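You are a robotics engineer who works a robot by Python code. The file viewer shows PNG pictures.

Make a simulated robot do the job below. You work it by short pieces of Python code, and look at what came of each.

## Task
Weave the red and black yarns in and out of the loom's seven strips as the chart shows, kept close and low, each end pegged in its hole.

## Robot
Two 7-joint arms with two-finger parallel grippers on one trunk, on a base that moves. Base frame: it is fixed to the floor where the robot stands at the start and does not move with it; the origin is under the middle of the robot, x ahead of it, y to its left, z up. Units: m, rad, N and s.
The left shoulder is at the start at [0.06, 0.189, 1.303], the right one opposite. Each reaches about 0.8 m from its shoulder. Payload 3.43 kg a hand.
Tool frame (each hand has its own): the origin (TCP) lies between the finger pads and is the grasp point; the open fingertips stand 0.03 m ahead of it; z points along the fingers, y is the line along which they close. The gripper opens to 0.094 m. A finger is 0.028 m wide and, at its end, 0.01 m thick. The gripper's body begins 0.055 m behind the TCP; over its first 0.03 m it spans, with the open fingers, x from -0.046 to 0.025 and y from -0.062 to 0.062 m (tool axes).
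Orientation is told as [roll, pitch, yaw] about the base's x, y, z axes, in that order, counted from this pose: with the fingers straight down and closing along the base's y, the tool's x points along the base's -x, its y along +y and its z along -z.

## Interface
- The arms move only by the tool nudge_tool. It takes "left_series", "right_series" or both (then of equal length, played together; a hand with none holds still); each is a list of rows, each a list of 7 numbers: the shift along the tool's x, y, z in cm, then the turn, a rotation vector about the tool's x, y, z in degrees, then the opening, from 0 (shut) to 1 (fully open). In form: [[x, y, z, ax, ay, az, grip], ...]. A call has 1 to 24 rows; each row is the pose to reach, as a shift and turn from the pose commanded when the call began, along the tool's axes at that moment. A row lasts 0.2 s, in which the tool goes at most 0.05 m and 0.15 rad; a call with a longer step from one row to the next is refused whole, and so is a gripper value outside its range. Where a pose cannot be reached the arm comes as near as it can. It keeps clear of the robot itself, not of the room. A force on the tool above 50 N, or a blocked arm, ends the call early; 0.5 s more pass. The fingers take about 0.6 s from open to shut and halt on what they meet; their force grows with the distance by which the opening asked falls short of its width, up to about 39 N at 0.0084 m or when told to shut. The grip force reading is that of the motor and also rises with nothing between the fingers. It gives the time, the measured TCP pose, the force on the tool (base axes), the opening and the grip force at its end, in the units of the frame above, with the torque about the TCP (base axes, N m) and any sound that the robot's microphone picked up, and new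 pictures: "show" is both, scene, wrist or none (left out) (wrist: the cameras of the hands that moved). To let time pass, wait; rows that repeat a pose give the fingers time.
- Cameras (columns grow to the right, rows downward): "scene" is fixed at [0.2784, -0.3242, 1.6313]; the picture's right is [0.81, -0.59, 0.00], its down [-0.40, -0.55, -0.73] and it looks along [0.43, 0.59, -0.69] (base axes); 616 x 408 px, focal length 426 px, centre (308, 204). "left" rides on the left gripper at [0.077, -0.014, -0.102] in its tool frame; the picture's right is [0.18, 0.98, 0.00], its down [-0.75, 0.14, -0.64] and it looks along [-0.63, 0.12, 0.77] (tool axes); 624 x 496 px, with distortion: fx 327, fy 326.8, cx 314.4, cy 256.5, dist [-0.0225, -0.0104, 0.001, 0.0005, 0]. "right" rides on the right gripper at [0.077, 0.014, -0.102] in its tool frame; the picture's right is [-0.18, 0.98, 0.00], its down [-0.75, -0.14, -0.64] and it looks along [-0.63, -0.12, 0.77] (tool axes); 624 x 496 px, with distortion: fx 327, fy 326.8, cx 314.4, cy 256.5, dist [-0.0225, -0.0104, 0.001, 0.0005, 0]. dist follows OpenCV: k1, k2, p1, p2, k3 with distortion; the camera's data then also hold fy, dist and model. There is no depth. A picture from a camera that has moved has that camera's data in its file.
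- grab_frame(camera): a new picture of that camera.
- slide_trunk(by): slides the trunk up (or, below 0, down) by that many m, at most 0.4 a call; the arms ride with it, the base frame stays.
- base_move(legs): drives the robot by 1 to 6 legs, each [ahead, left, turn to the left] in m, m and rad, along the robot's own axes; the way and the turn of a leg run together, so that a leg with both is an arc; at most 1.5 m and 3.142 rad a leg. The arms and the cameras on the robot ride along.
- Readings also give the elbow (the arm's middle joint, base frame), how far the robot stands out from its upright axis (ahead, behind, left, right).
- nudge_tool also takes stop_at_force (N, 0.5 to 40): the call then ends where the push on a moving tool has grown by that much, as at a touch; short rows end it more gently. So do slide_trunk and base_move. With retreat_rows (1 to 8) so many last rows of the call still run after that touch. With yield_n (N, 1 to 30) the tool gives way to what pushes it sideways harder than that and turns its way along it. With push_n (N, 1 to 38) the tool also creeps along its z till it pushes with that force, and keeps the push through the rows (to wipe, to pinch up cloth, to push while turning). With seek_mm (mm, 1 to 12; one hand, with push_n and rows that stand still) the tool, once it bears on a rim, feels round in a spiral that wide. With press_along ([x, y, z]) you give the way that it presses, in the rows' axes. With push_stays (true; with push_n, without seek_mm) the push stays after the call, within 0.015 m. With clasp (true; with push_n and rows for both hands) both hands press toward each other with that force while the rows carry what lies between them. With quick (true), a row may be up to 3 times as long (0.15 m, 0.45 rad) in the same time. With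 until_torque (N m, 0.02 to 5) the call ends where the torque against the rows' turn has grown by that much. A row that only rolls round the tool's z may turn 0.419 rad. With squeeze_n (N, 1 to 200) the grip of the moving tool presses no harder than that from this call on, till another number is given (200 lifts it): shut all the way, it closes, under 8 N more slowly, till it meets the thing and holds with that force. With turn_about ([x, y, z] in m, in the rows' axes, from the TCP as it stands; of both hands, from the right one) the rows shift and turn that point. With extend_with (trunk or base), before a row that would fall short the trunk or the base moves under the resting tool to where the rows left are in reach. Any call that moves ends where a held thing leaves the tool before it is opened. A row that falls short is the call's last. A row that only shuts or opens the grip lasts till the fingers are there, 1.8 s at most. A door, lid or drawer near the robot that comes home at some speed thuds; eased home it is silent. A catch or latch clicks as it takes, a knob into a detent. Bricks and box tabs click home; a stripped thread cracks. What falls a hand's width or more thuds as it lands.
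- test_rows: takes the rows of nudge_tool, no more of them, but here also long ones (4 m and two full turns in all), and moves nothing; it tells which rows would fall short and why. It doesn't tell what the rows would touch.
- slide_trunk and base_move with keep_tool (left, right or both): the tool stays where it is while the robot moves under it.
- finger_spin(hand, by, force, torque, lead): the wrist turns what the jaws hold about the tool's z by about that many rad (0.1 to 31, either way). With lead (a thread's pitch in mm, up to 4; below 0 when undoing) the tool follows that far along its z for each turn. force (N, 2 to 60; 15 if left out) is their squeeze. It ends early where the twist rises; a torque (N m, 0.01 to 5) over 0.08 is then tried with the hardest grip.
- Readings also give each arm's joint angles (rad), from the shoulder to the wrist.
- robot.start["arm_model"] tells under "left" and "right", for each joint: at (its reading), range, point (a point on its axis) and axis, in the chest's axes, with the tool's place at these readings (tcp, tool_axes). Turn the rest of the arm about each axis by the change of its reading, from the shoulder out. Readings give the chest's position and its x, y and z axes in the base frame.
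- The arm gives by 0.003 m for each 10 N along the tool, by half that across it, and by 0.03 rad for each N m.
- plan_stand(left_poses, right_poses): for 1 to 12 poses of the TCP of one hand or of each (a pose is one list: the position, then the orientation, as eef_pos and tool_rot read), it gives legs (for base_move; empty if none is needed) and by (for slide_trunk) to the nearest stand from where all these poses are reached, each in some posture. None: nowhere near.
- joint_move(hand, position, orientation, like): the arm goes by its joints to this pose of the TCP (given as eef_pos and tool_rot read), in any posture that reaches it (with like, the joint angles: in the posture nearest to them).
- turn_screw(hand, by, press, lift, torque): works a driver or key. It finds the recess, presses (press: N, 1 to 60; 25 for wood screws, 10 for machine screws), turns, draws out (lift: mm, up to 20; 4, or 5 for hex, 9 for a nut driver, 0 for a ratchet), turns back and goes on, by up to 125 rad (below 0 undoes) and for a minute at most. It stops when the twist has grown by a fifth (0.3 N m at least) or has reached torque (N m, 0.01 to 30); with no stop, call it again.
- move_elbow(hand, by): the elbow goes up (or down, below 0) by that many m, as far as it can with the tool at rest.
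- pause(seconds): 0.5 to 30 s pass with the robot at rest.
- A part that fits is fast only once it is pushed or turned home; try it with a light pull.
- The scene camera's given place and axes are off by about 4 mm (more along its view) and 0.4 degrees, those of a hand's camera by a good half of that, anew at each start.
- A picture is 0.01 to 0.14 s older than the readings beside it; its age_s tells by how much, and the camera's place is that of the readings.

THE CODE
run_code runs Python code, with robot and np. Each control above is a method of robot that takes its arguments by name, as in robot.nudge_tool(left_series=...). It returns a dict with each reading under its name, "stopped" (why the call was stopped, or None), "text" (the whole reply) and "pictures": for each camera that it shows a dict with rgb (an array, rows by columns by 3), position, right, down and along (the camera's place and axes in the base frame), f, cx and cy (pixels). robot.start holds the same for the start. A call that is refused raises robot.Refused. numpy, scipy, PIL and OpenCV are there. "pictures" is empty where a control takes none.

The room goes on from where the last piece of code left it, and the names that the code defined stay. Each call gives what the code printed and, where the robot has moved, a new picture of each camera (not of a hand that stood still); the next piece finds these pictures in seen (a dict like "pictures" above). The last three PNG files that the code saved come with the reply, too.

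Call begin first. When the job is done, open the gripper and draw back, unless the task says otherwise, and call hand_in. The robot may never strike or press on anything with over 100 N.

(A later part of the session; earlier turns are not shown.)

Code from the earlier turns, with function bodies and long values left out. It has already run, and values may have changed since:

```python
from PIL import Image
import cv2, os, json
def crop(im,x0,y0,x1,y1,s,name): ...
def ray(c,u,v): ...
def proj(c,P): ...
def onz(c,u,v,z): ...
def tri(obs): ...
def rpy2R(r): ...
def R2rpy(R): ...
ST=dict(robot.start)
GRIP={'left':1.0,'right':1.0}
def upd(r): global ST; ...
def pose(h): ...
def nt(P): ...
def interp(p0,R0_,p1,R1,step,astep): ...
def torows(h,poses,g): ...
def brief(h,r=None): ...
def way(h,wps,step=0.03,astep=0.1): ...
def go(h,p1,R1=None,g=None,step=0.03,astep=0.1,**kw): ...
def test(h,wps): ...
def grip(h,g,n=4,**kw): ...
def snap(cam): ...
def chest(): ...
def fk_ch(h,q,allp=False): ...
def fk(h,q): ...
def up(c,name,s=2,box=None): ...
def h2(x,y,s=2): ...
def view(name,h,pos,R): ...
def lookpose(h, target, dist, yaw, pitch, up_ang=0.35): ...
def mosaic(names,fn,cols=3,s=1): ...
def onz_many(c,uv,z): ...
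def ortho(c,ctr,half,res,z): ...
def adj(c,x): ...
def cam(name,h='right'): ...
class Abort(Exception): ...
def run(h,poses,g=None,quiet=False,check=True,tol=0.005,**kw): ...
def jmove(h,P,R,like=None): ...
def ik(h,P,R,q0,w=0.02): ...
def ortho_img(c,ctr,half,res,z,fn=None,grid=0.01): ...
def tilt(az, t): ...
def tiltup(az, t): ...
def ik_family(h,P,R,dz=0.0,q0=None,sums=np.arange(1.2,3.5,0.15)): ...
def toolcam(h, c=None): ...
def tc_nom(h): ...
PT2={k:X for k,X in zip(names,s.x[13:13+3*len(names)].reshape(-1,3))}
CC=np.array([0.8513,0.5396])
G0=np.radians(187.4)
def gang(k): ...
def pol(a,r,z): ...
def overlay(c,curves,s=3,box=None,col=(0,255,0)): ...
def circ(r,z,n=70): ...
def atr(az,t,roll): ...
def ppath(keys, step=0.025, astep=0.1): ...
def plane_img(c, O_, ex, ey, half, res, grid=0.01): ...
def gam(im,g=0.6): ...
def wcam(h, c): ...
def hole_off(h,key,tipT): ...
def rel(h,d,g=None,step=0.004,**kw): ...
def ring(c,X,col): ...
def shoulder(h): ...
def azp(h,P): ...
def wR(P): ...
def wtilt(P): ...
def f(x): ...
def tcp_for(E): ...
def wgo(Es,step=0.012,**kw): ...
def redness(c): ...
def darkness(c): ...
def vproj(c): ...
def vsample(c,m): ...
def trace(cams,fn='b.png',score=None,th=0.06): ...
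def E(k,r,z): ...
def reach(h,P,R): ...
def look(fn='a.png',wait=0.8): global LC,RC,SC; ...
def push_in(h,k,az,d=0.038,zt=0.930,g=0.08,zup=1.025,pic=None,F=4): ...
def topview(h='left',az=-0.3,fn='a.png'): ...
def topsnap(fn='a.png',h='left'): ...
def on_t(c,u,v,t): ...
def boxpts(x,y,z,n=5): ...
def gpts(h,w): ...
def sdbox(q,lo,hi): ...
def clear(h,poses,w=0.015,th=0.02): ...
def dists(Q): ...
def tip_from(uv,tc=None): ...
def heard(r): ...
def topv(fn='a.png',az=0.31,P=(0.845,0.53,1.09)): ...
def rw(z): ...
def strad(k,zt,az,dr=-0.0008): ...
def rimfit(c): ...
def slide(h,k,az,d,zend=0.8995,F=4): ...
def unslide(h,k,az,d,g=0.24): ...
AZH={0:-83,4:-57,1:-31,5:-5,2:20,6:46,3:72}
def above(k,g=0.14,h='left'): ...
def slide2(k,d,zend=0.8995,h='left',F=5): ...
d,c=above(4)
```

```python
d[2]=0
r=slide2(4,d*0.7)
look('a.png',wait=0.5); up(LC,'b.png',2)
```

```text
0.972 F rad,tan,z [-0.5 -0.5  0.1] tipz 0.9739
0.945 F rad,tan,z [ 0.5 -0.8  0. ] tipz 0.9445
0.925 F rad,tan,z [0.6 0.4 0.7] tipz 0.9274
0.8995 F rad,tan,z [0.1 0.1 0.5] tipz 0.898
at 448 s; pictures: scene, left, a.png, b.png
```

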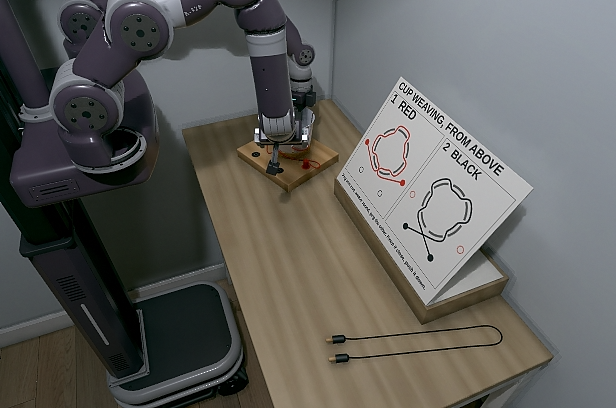

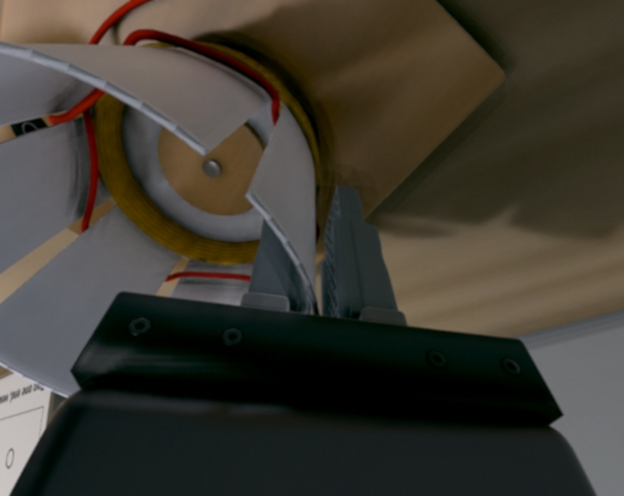

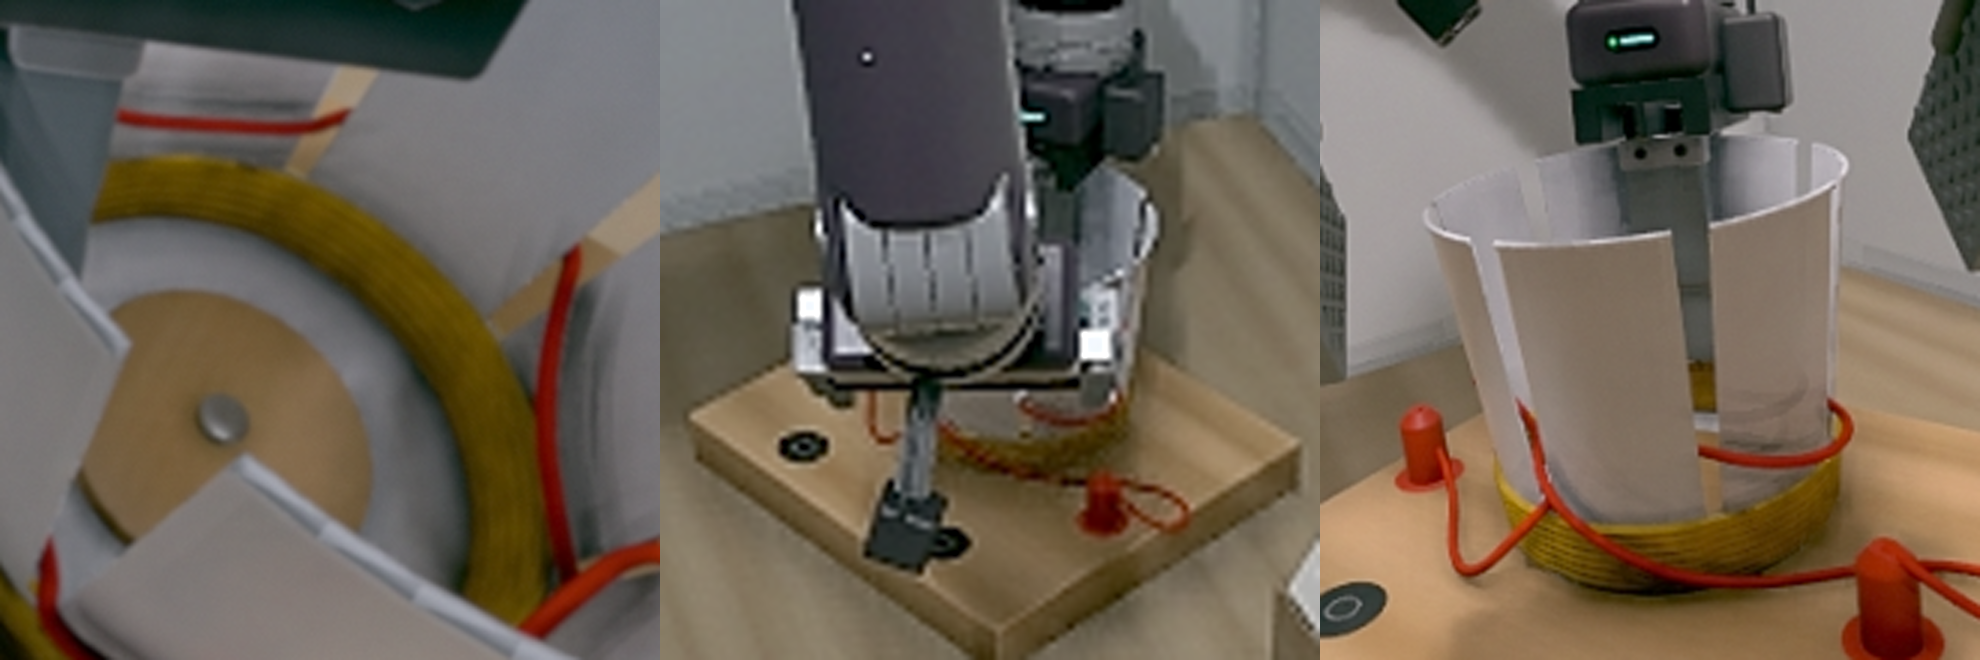

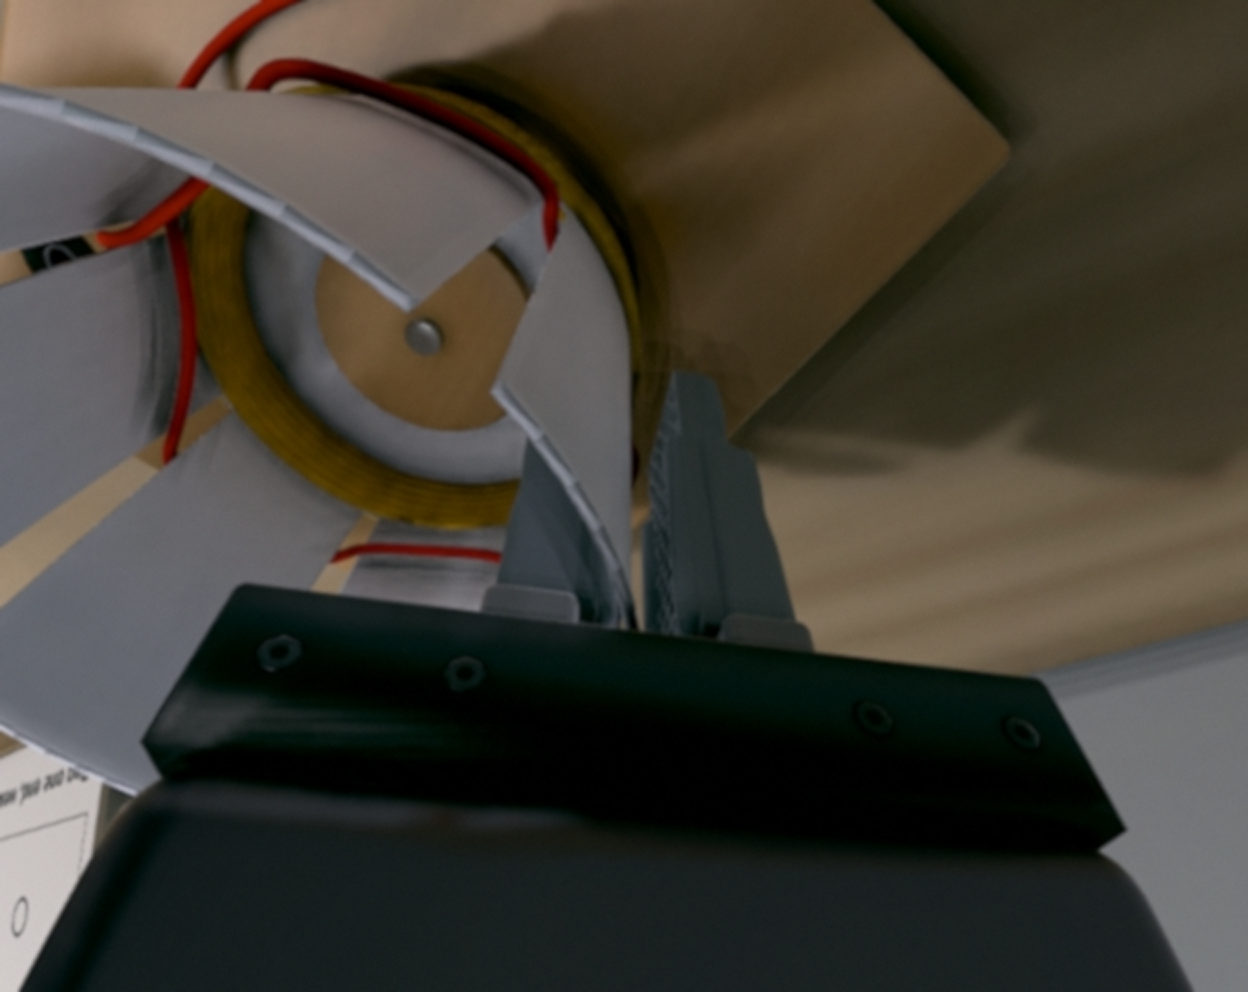

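```python
unslide('left',4,np.radians(AZH[4]),d*0.7)
look('a.png',wait=0.5); up(LC,'b.png',2)
```

```text
at 451 s; pictures: scene, left, a.png, b.png
```

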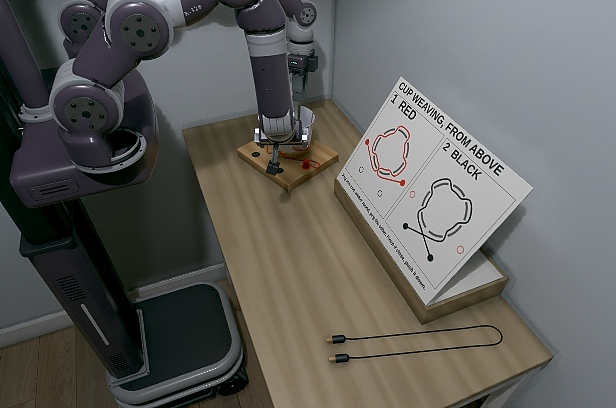

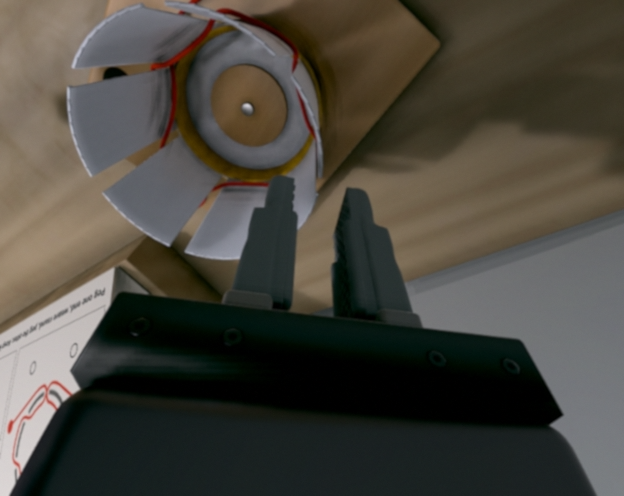

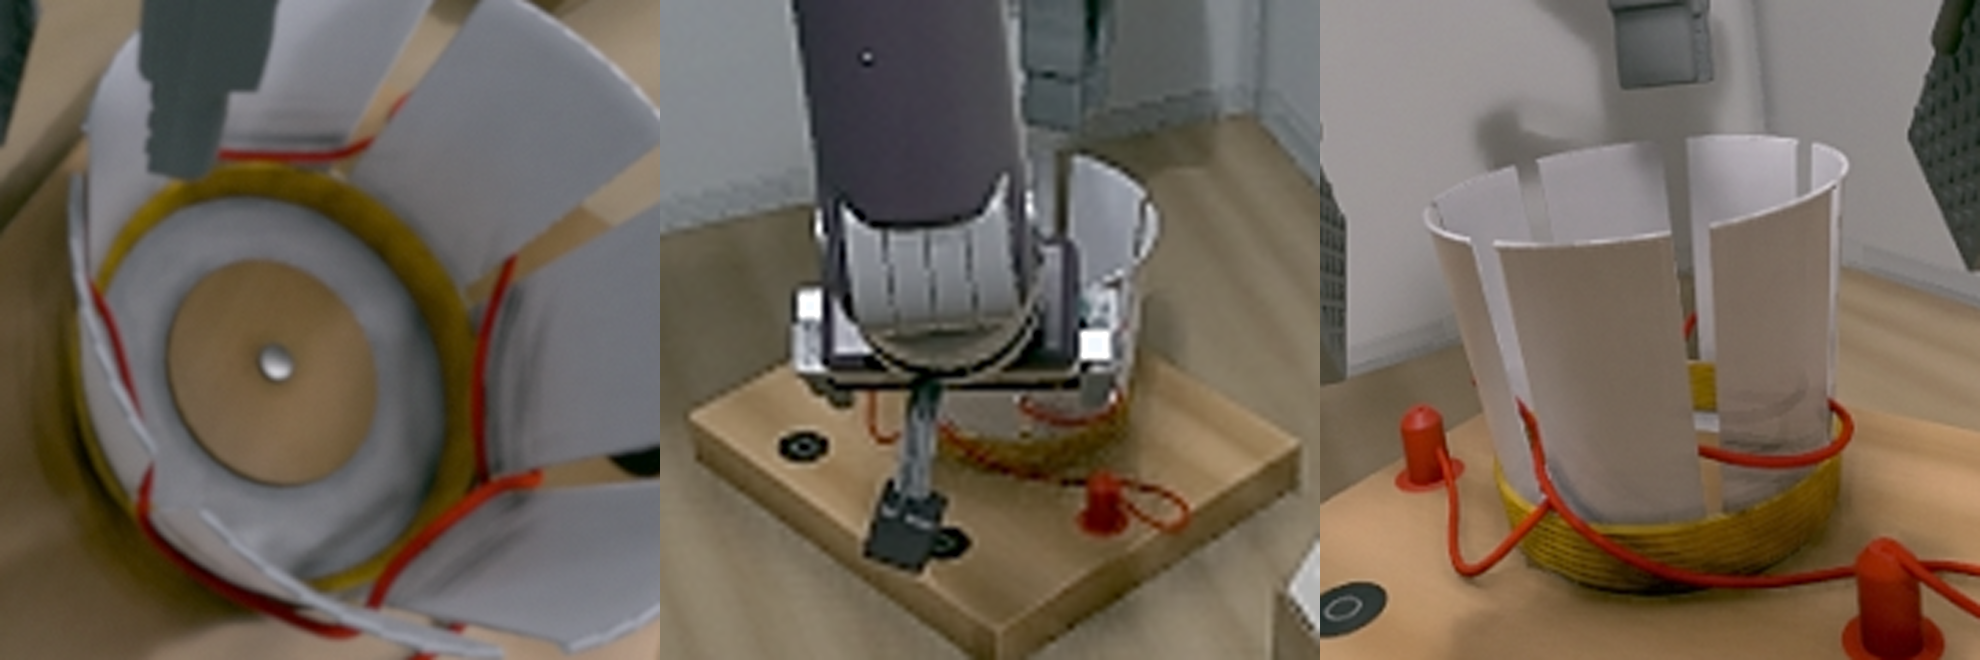

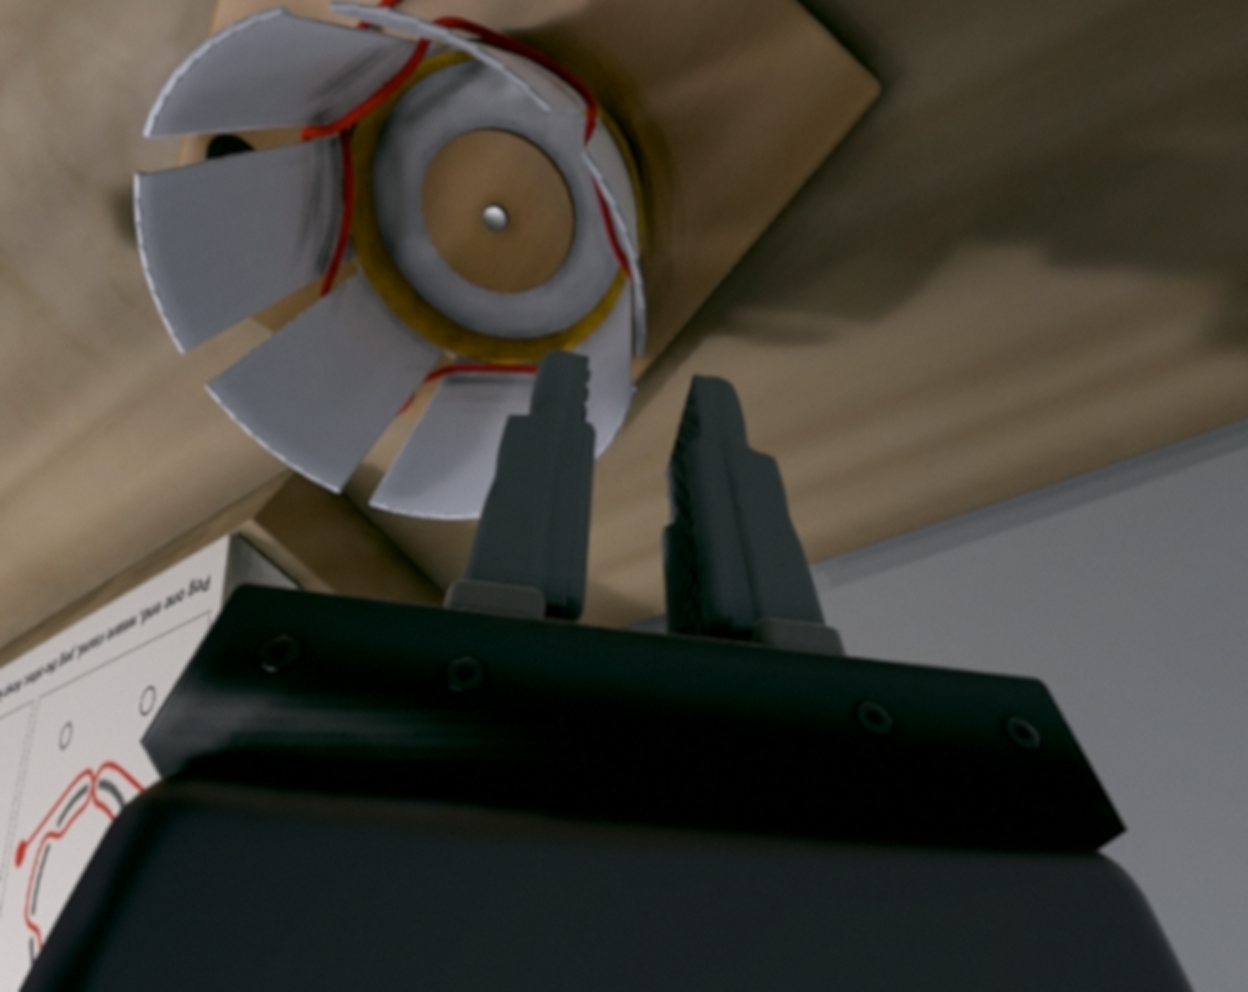

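```python
def unroll(c,k0=-0.6,k1=6.6,dr=0.0,res=0.0003,z0=0.868,z1=0.985,g=0.8):
    A=np.arange(gang(k0),gang(k1),res/0.06); Z=np.arange(z1,z0,-res)
    AA,ZZ=np.meshgrid(A,Z); Rr=rw(ZZ)+dr
    P=np.stack([CC[0]+Rr*np.cos(AA),CC[1]+Rr*np.sin(AA),ZZ],-1)
    uv=proj(c,P.reshape(-1,3)).reshape(*AA.shape,2).astype(np.float32)
    im=gam(cv2.remap(np.asarray(c['rgb']),uv[...,0],uv[...,1],cv2.INTER_CUBIC),g).copy()
    for k in range(int(np.ceil(k0)),int(k1)+1):
        u=int((gang(k)-A[0])/(res/0.06)); cv2.putText(im,'g%d'%(k%7),(u-10,14),0,0.5,(0,255,0),1)
        for z in np.arange(0.895,0.946,0.01):
            v=int((z1-z)/res); cv2.line(im,(u-26,v),(u-18,v),(0,255,0),1); cv2.line(im,(u+18,v),(u+26,v),(0,255,0),1)
    return im
Image.fromarray(np.vstack([unroll(LC),unroll(RC)])).save('a.png')
```

```text
at 451 s; pictures: a.png
```

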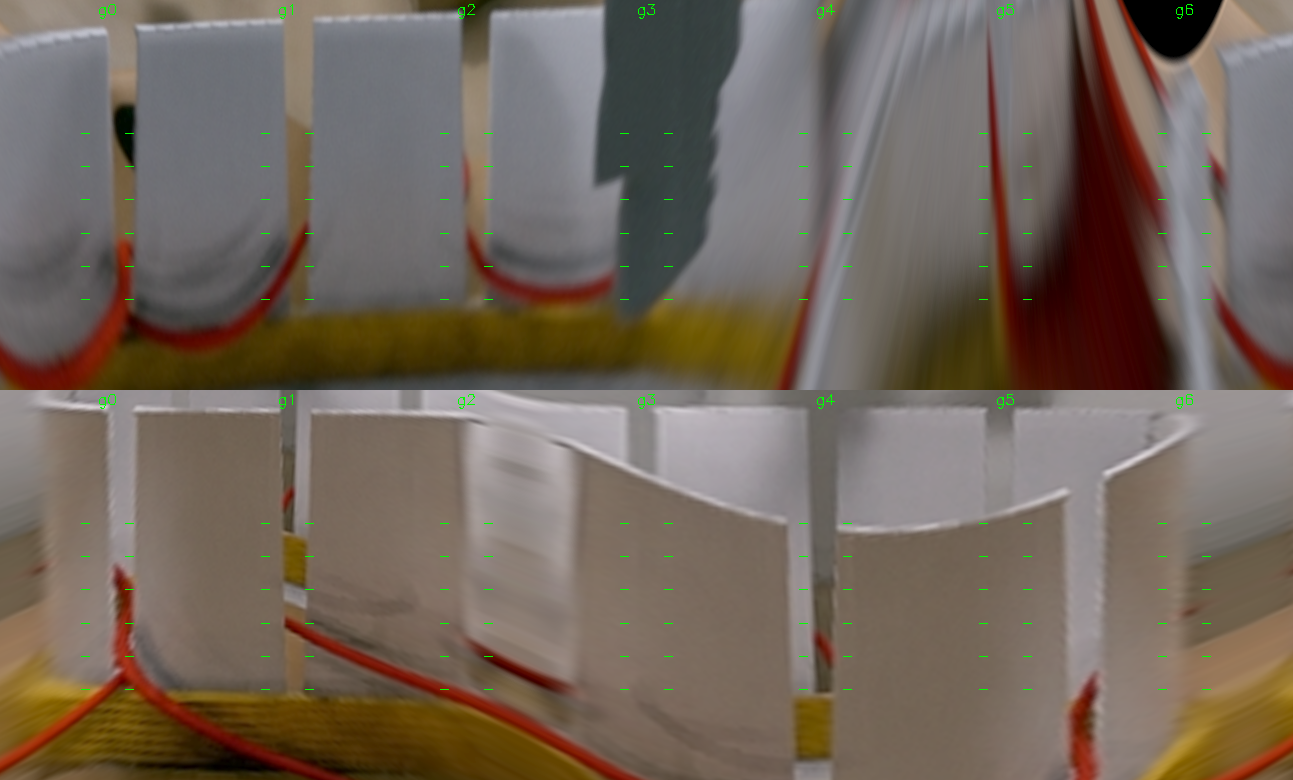

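```python
s0=np.asarray(robot.start['pictures']['scene']['rgb']); s1=np.mean([np.asarray(snap('scene')['rgb']).astype(np.float32) for i in range(3)],0).astype(np.uint8)
box=(225,95,355,205)
f=lambda s:cv2.resize(s[box[1]:box[3],box[0]:box[2]],None,fx=6,fy=6,interpolation=cv2.INTER_CUBIC)
a,b=f(s0),f(s1); df=np.clip(128+3*(a.astype(int).mean(2)-b.astype(int).mean(2)),0,255).astype(np.uint8)
Image.fromarray(np.hstack([a,b,np.stack([df]*3,-1)])).save('a.png')
```

```text
at 451 s; pictures: none, as the robot has not moved
```

```python
import os
im=np.hstack([a,b,np.stack([df]*3,-1)]); print(im.shape,os.getcwd())
Image.fromarray(cv2.resize(im,None,fx=0.8,fy=0.8,interpolation=cv2.INTER_AREA)).save('cmp.png')
```

```text
(660, 2340, 3) /workdir/runs/start0
at 451 s; pictures: cmp.png
```

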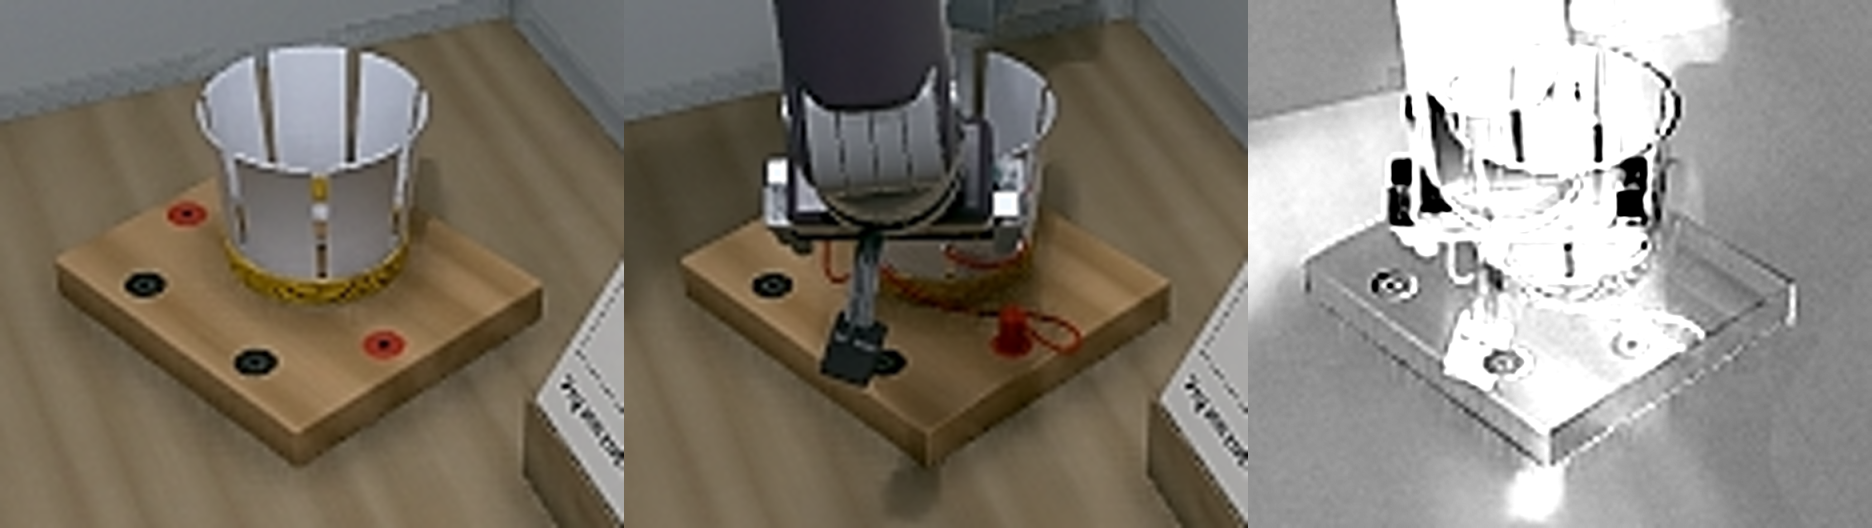

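```python
CC_old=CC.copy(); dth=np.radians(1.1); dC=np.array([0.0015,-0.0018])
CC[:2]+=dC; G0+=dth
Rz=np.array([[np.cos(dth),-np.sin(dth)],[np.sin(dth),np.cos(dth)]])
for k in PT2: PT2[k][:2]=CC[:2]+Rz@(PT2[k][:2]-CC_old[:2])
def frt(k,h='left',s=0.5):
    upd(robot.pause(seconds=s)); a=gang(k); f=np.array(ST[h+'_force'])
    return np.array([f[0]*np.cos(a)+f[1]*np.sin(a),-f[0]*np.sin(a)+f[1]*np.cos(a),f[2]])
def tipz(h='left'): P,R=pose(h); return (P+0.03*R[:,2])[2]
def slide3(k,d,zend=0.8995,h='left',F=4,gn=0.075,z0=0.945):
    az=np.radians(AZH[k]); a=gang(k); rad=np.array([np.cos(a),np.sin(a),0]); d=np.array([d[0],d[1],0.0])
    f0=frt(k,h)
    for z,st in((0.972,0.002),(z0,0.005)):
        P,R=strad(k,z,az); r=go(h,P+d,R,step=st,stop_at_force=F,quiet=True)
        if r['stopped']: return d,False
    def centre(tag):
        for i in range(3):
            f=frt(k,h)-f0; print('  ',tag,'F rad,tan,z',np.round(f,1),'tipz %.4f'%tipz(h),'w',ST[h+'_grip_width'])
            if abs(f[0])<0.8: return f
            rel(h,rad*np.sign(f[0])*min(0.002,0.0006+0.00015*abs(f[0])),quiet=True,check=False)
        return f
    for g_ in (0.105,gn):
        GRIP[h]=g_; upd(robot.nudge_tool(**{h+'_series':[[0,0,0,0,0,0,g_]]*3})); centre('g%.3f'%g_)
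    dn=strad(k,0.9,az)[1][:,2]; dn=dn/abs(dn[2]); n=0
    while tipz(h)>zend+0.001 and n<8:
        dz=min(0.014,tipz(h)-zend); n+=1
        r=rel(h,dn*dz,step=0.002,stop_at_force=F,quiet=True,check=False)
        f=centre('down')
        if f[2]>2.5: break
    return d,True
def out3(k,h='left',g=0.2):
    P,R=pose(h); go(h,P-R[:,2]*0.002,R,g=g,quiet=True,check=False)
    P,R=pose(h); go(h,P-R[:,2]*(1.0-tipz(h)),R,step=0.015,quiet=True)
d,c=above(4)
slide3(4,d)
look('a.png',wait=0); up(LC,'b.png',2)
```

```text
rimfit [ 0.001   0.0005 -0.001 ] 4130.204 pose err [0.0021 0.0015 0.0002] q [-0.084, 0.972, 0.199, 1.192, 0.133, 0.855, -0.726]
   g0.105 F rad,tan,z [-0.7  0.2  1.4] tipz 0.9446 w 0.0099
   g0.075 F rad,tan,z [0.5 0.5 1.6] tipz 0.9454 w 0.0074
left t 461.5 pos [0.9067, 0.5737, 0.9743] rot [-0.126, -0.001, -0.972] F [1.7, 2.2, 0.3] w 0.0074 gf 2.7 stop stopped in row 3 (left hand): the force on the tool changed by as much as was asked; the commanded pose now lies on the row's line, as far along as the tool got
   err 0.0132 q [-0.098, 1.049, 0.227, 1.157, 0.147, 0.782, -0.724]
   down F rad,tan,z [1.3 1.6 1.8] tipz 0.9445 w 0.0074
   down F rad,tan,z [-1.   2.6  1.4] tipz 0.9445 w 0.0074
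   down F rad,tan,z [0.5 3.9 1.8] tipz 0.9445 w 0.0074
left t 465.1 pos [0.9068, 0.5736, 0.9717] rot [-0.126, -0.001, -0.972] F [-1.1, 0.8, -4.1] w 0.0077 gf 3.9 stop stopped in row 4 (left hand): the force on the tool changed by as much as was asked; the commanded pose now lies on the row's line, as far along as the tool got
   err 0.0115 q [-0.098, 1.056, 0.227, 1.152, 0.148, 0.78, -0.726]
   down F rad,tan,z [-1.   2.1 -2.8] tipz 0.9422 w 0.0077
   down F rad,tan,z [ 1.2 -0.3 -0.4] tipz 0.9422 w 0.0077
   down F rad,tan,z [-0.3  0.7  0.6] tipz 0.9422 w 0.0077
left t 468.7 pos [0.9071, 0.574, 0.972] rot [-0.126, -0.001, -0.973] F [-1.3, 0.4, -2.3] w 0.0076 gf 3.7 stop stopped in row 3 (left hand): the force on the tool changed by as much as was asked; the commanded pose now lies on the row's line, as far along as the tool got
   err 0.0142 q [-0.098, 1.058, 0.227, 1.15, 0.147, 0.78, -0.726]
   down F rad,tan,z [-2.3  0.9 -1.4] tipz 0.9422 w 0.0076
   down F rad,tan,z [-2.   1.7 -2.8] tipz 0.9422 w 0.0076
   down F rad,tan,z [ 1.3  1.2 -1.2] tipz 0.9423 w 0.0076
left t 472.1 pos [0.9055, 0.5732, 0.9698] rot [-0.126, -0.003, -0.973] F [0.4, 2.0, -1.6] w 0.0077 gf 3.4 stop stopped in row 3 (left hand): the force on the tool changed by as much as was asked; the commanded pose now lies on the row's line, as far along as the tool got
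   err 0.0117 q [-0.099, 1.058, 0.229, 1.15, 0.148, 0.778, -0.724]
   down F rad,tan,z [ 1.9  1.6 -0.5] tipz 0.9400 w 0.0077
   down F rad,tan,z [ 1.1  1.9 -0.7] tipz 0.9400 w 0.0077
   down F rad,tan,z [-2.4  1.6  0.5] tipz 0.9407 w 0.0077
left t 476.0 pos [0.9066, 0.5741, 0.9702] rot [-0.126, -0.003, -0.973] F [-1.5, 0.8, 0.6] w 0.0077 gf 3.4 stop stopped in row 3 (left hand): the force on the tool changed by as much as was asked; the commanded pose now lies on the row's line, as far along as the tool got
   err 0.0137 q [-0.098, 1.059, 0.229, 1.147, 0.148, 0.78, -0.726]
   down F rad,tan,z [-0.7  1.4  1.5] tipz 0.9404 w 0.0077
left t 477.6 pos [0.907, 0.5736, 0.9691] rot [-0.126, -0.001, -0.973] F [-0.7, 0.2, 0.4] w 0.0076 gf 3.0 stop stopped in row 3 (left hand): the force on the tool changed by as much as was asked; the commanded pose now lies on the row's line, as far along as the tool got
   err 0.0130 q [-0.098, 1.061, 0.229, 1.147, 0.148, 0.78, -0.726]
   down F rad,tan,z [-1.8  1.2  0.6] tipz 0.9393 w 0.0076
   down F rad,tan,z [2.5 2.6 1.5] tipz 0.9394 w 0.0076
   down F rad,tan,z [-1.  1.  1.] tipz 0.9394 w 0.0076
left t 481.3 pos [0.9071, 0.5731, 0.9689] rot [-0.126, -0.003, -0.973] F [1.6, 1.3, -1.1] w 0.0077 gf 4.1 stop stopped in row 2 (left hand): the force on the tool changed by as much as was asked; the commanded pose now lies on the row's line, as far along as the tool got
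   err 0.0138 q [-0.099, 1.059, 0.23, 1.147, 0.148, 0.778, -0.724]
   down F rad,tan,z [1.7 1.5 1. ] tipz 0.9391 w 0.0077
   down F rad,tan,z [1.3 0.7 0.9] tipz 0.9391 w 0.0077
   down F rad,tan,z [-3.3 -0.1  1.1] tipz 0.9392 w 0.0077
left t 485.4 pos [0.9069, 0.5744, 0.9697] rot [-0.126, -0.001, -0.973] F [0.0, 0.3, 0.2] w 0.0076 gf 2.8 stop stopped in row 3 (left hand): the force on the tool changed by as much as was asked; the commanded pose now lies on the row's line, as far along as the tool got
   err 0.0149 q [-0.098, 1.061, 0.23, 1.145, 0.148, 0.778, -0.726]
   down F rad,tan,z [-1.   2.   0.7] tipz 0.9399 w 0.0073
   down F rad,tan,z [1.2 1.9 2. ] tipz 0.9399 w 0.0074
   down F rad,tan,z [-0.5  0.6  1. ] tipz 0.9399 w 0.0073
at 488 s; pictures: scene, left, a.png, b.png
```

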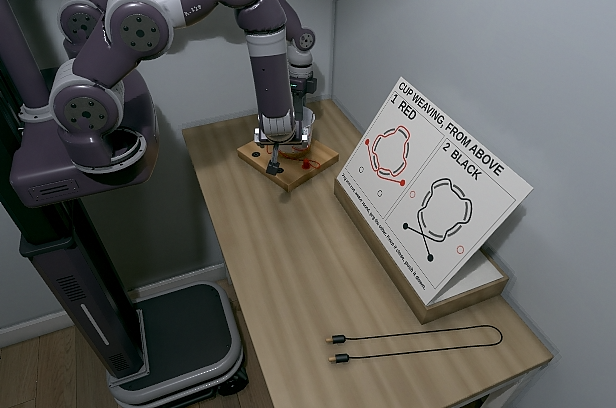

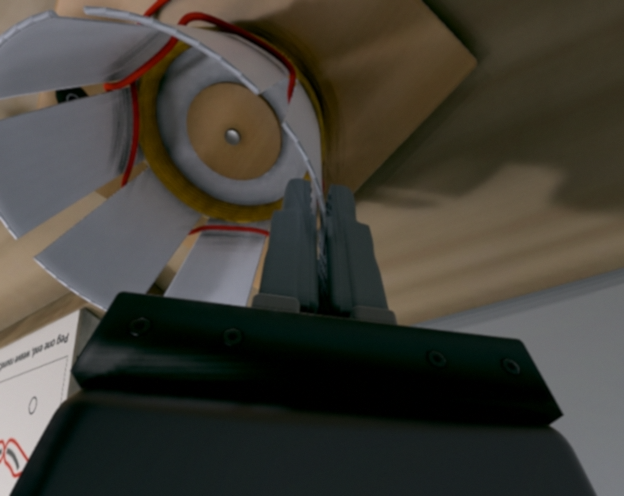

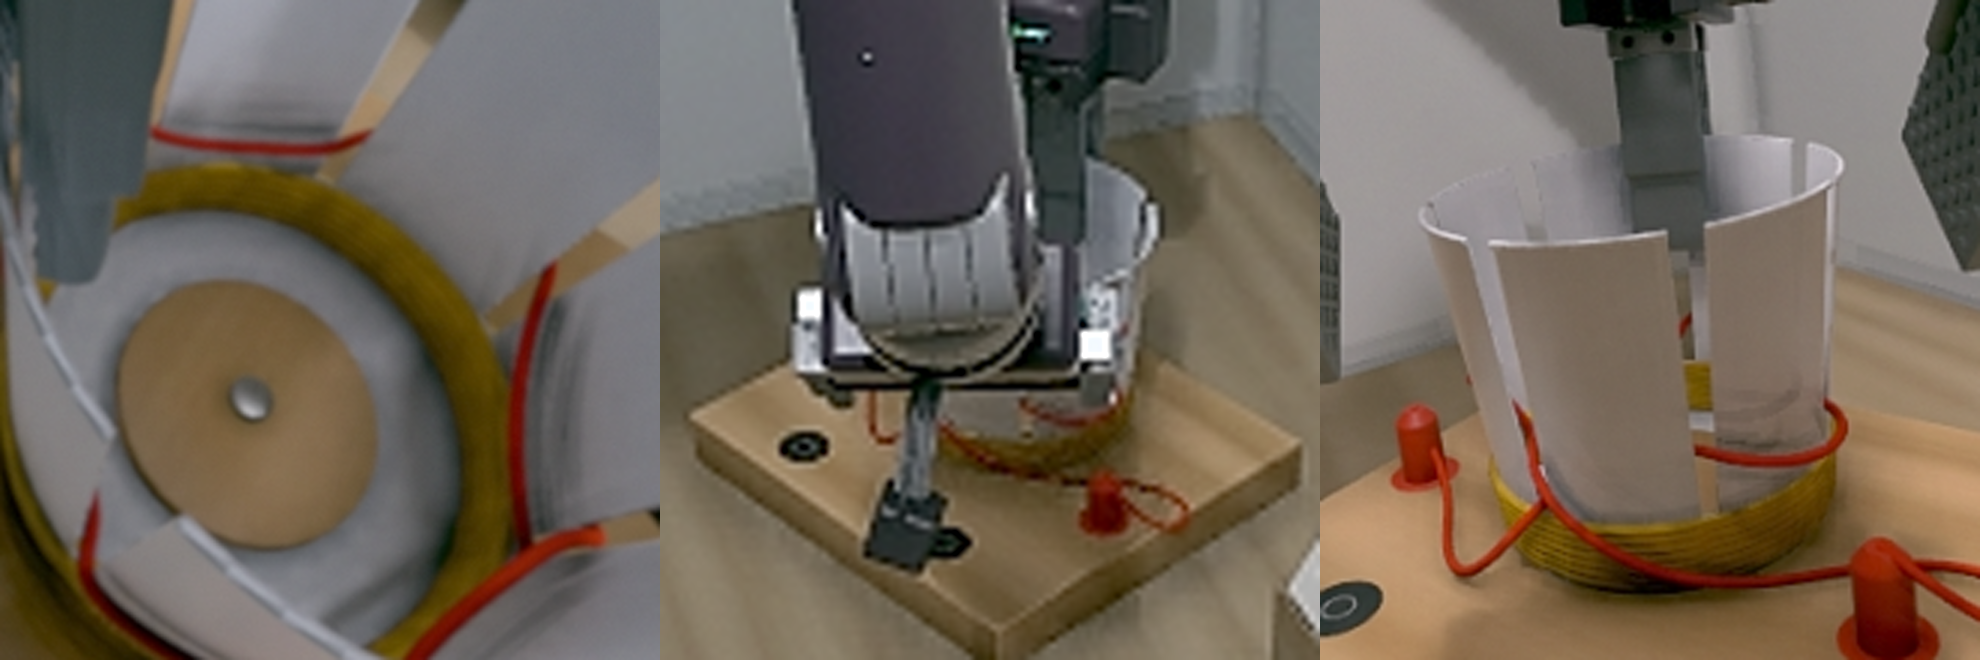

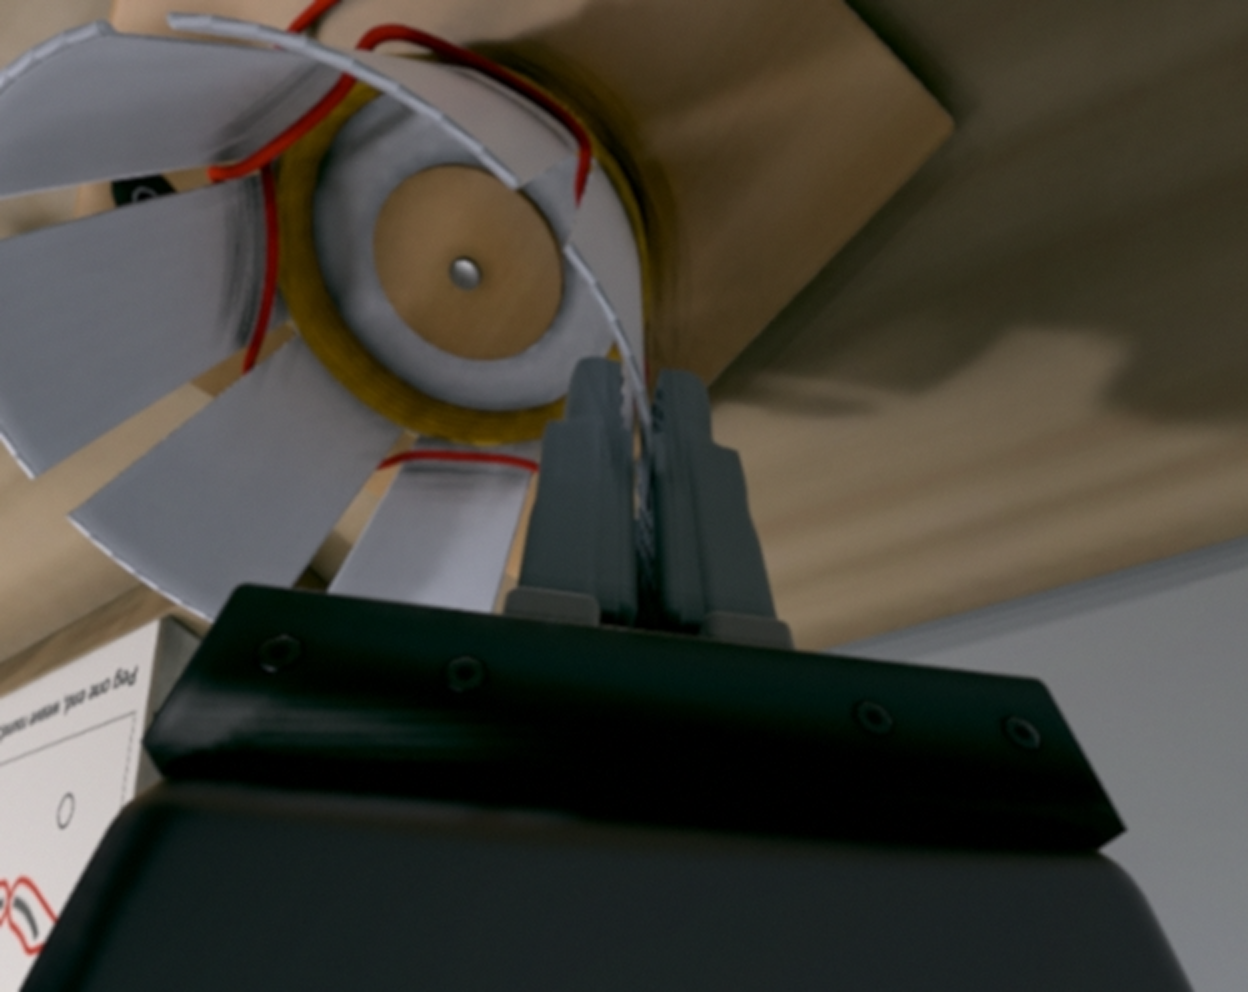

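```python
def down3(k,zend=0.8995,h='left',F=4,f0=np.zeros(3)):
    az=np.radians(AZH[k]); a=gang(k); rad=np.array([np.cos(a),np.sin(a),0])
    dn=strad(k,0.9,az)[1][:,2]; dn=dn/abs(dn[2]); n=0; ns=0
    while tipz(h)>zend+0.001 and n<7 and ns<3:
        dz=min(0.014,tipz(h)-zend); n+=1
        P,R=pose(h); rows=torows(h,way(h,[(P+dn*dz,R)],0.002,0.1),GRIP[h])
        r=upd(robot.nudge_tool(**{h+'_series':rows},stop_at_force=F)); ns+=bool(r['stopped'])
        f=frt(k,h)-f0; print('   F rad,tan,z',np.round(f,1),'tipz %.4f'%tipz(h),'w',ST[h+'_grip_width'],'STOP' if r['stopped'] else '')
        if abs(f[0])>0.9: rel(h,rad*np.sign(f[0])*0.0008,quiet=True,check=False)
        if f[2]>3.0 and tipz(h)<0.91: break
grip('left',0.108,n=3); print(frt(4))
down3(4)
look('a.png',wait=0); up(LC,'b.png',2)
```

```text
left t 488.4 pos [0.9075, 0.5748, 0.97] rot [-0.126, -0.001, -0.973] F [-0.2, -0.7, -0.5] w 0.0102 gf 0.1 stop None
[ 0.2844  0.774  -0.3   ]
   F rad,tan,z [-0.4  0.8 -0.1] tipz 0.9265 w 0.0102 
   F rad,tan,z [ 0.6 -0.3  0.9] tipz 0.9109 w 0.0103 
   F rad,tan,z [ 0.2 -0.1  0.3] tipz 0.8997 w 0.0103
at 496 s; pictures: scene, left, a.png, b.png
```

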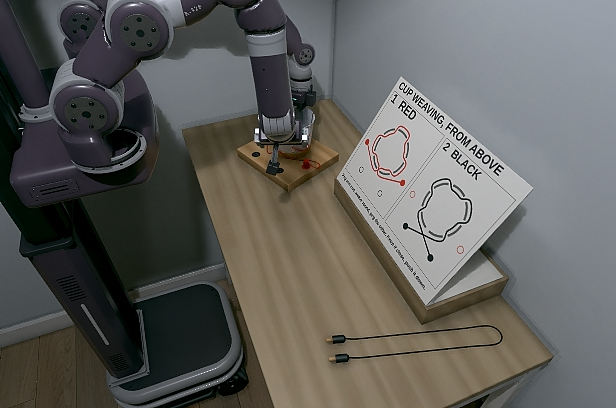

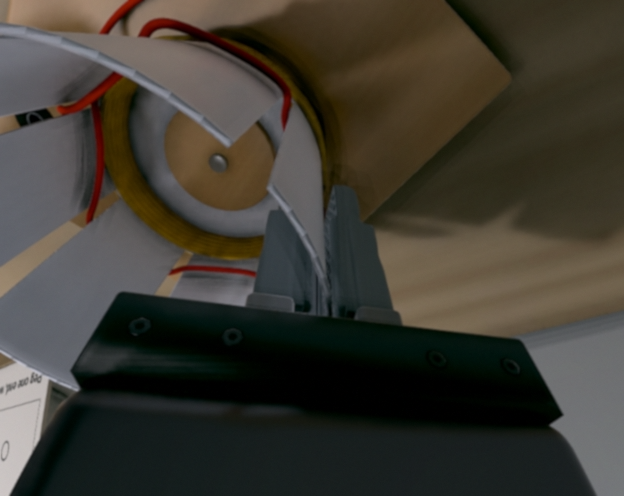

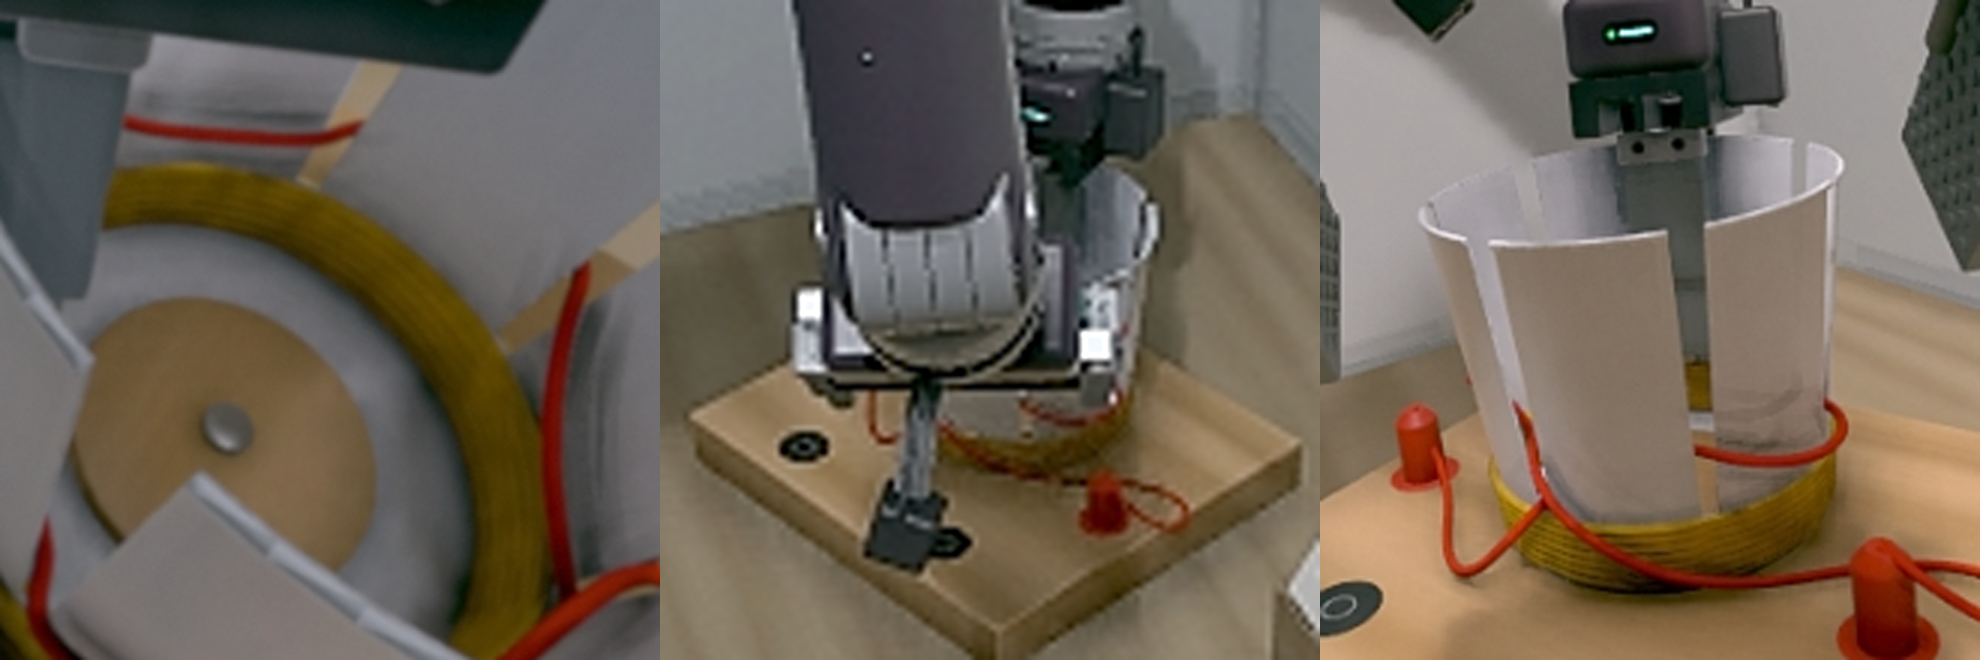

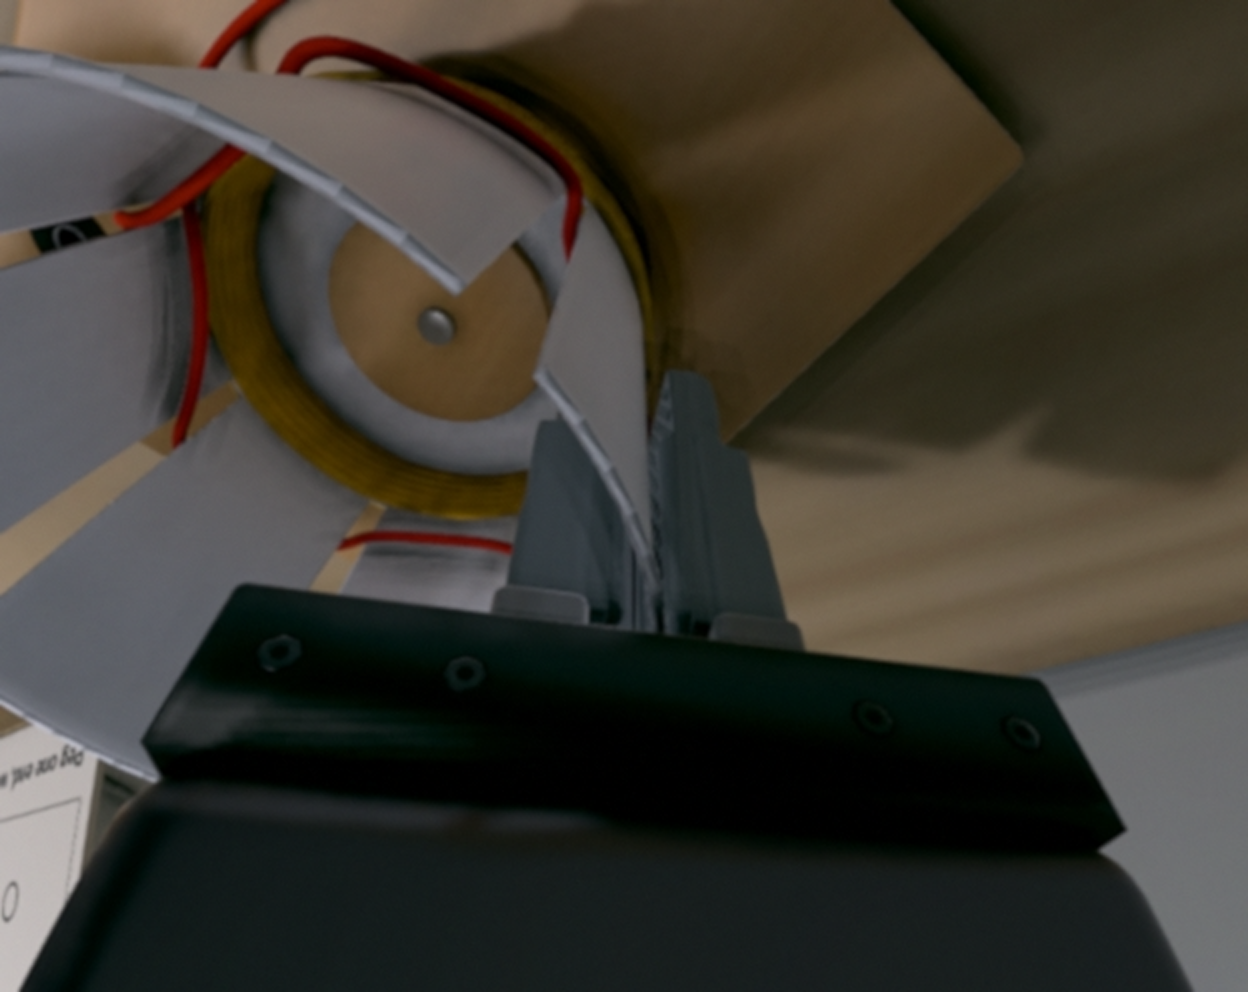

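```python
out3(4)
look('a.png',wait=0.5)
Image.fromarray(np.vstack([unroll(LC),unroll(RC)])).save('b.png')
```

```text
at 499 s; pictures: scene, left, a.png, b.png
```

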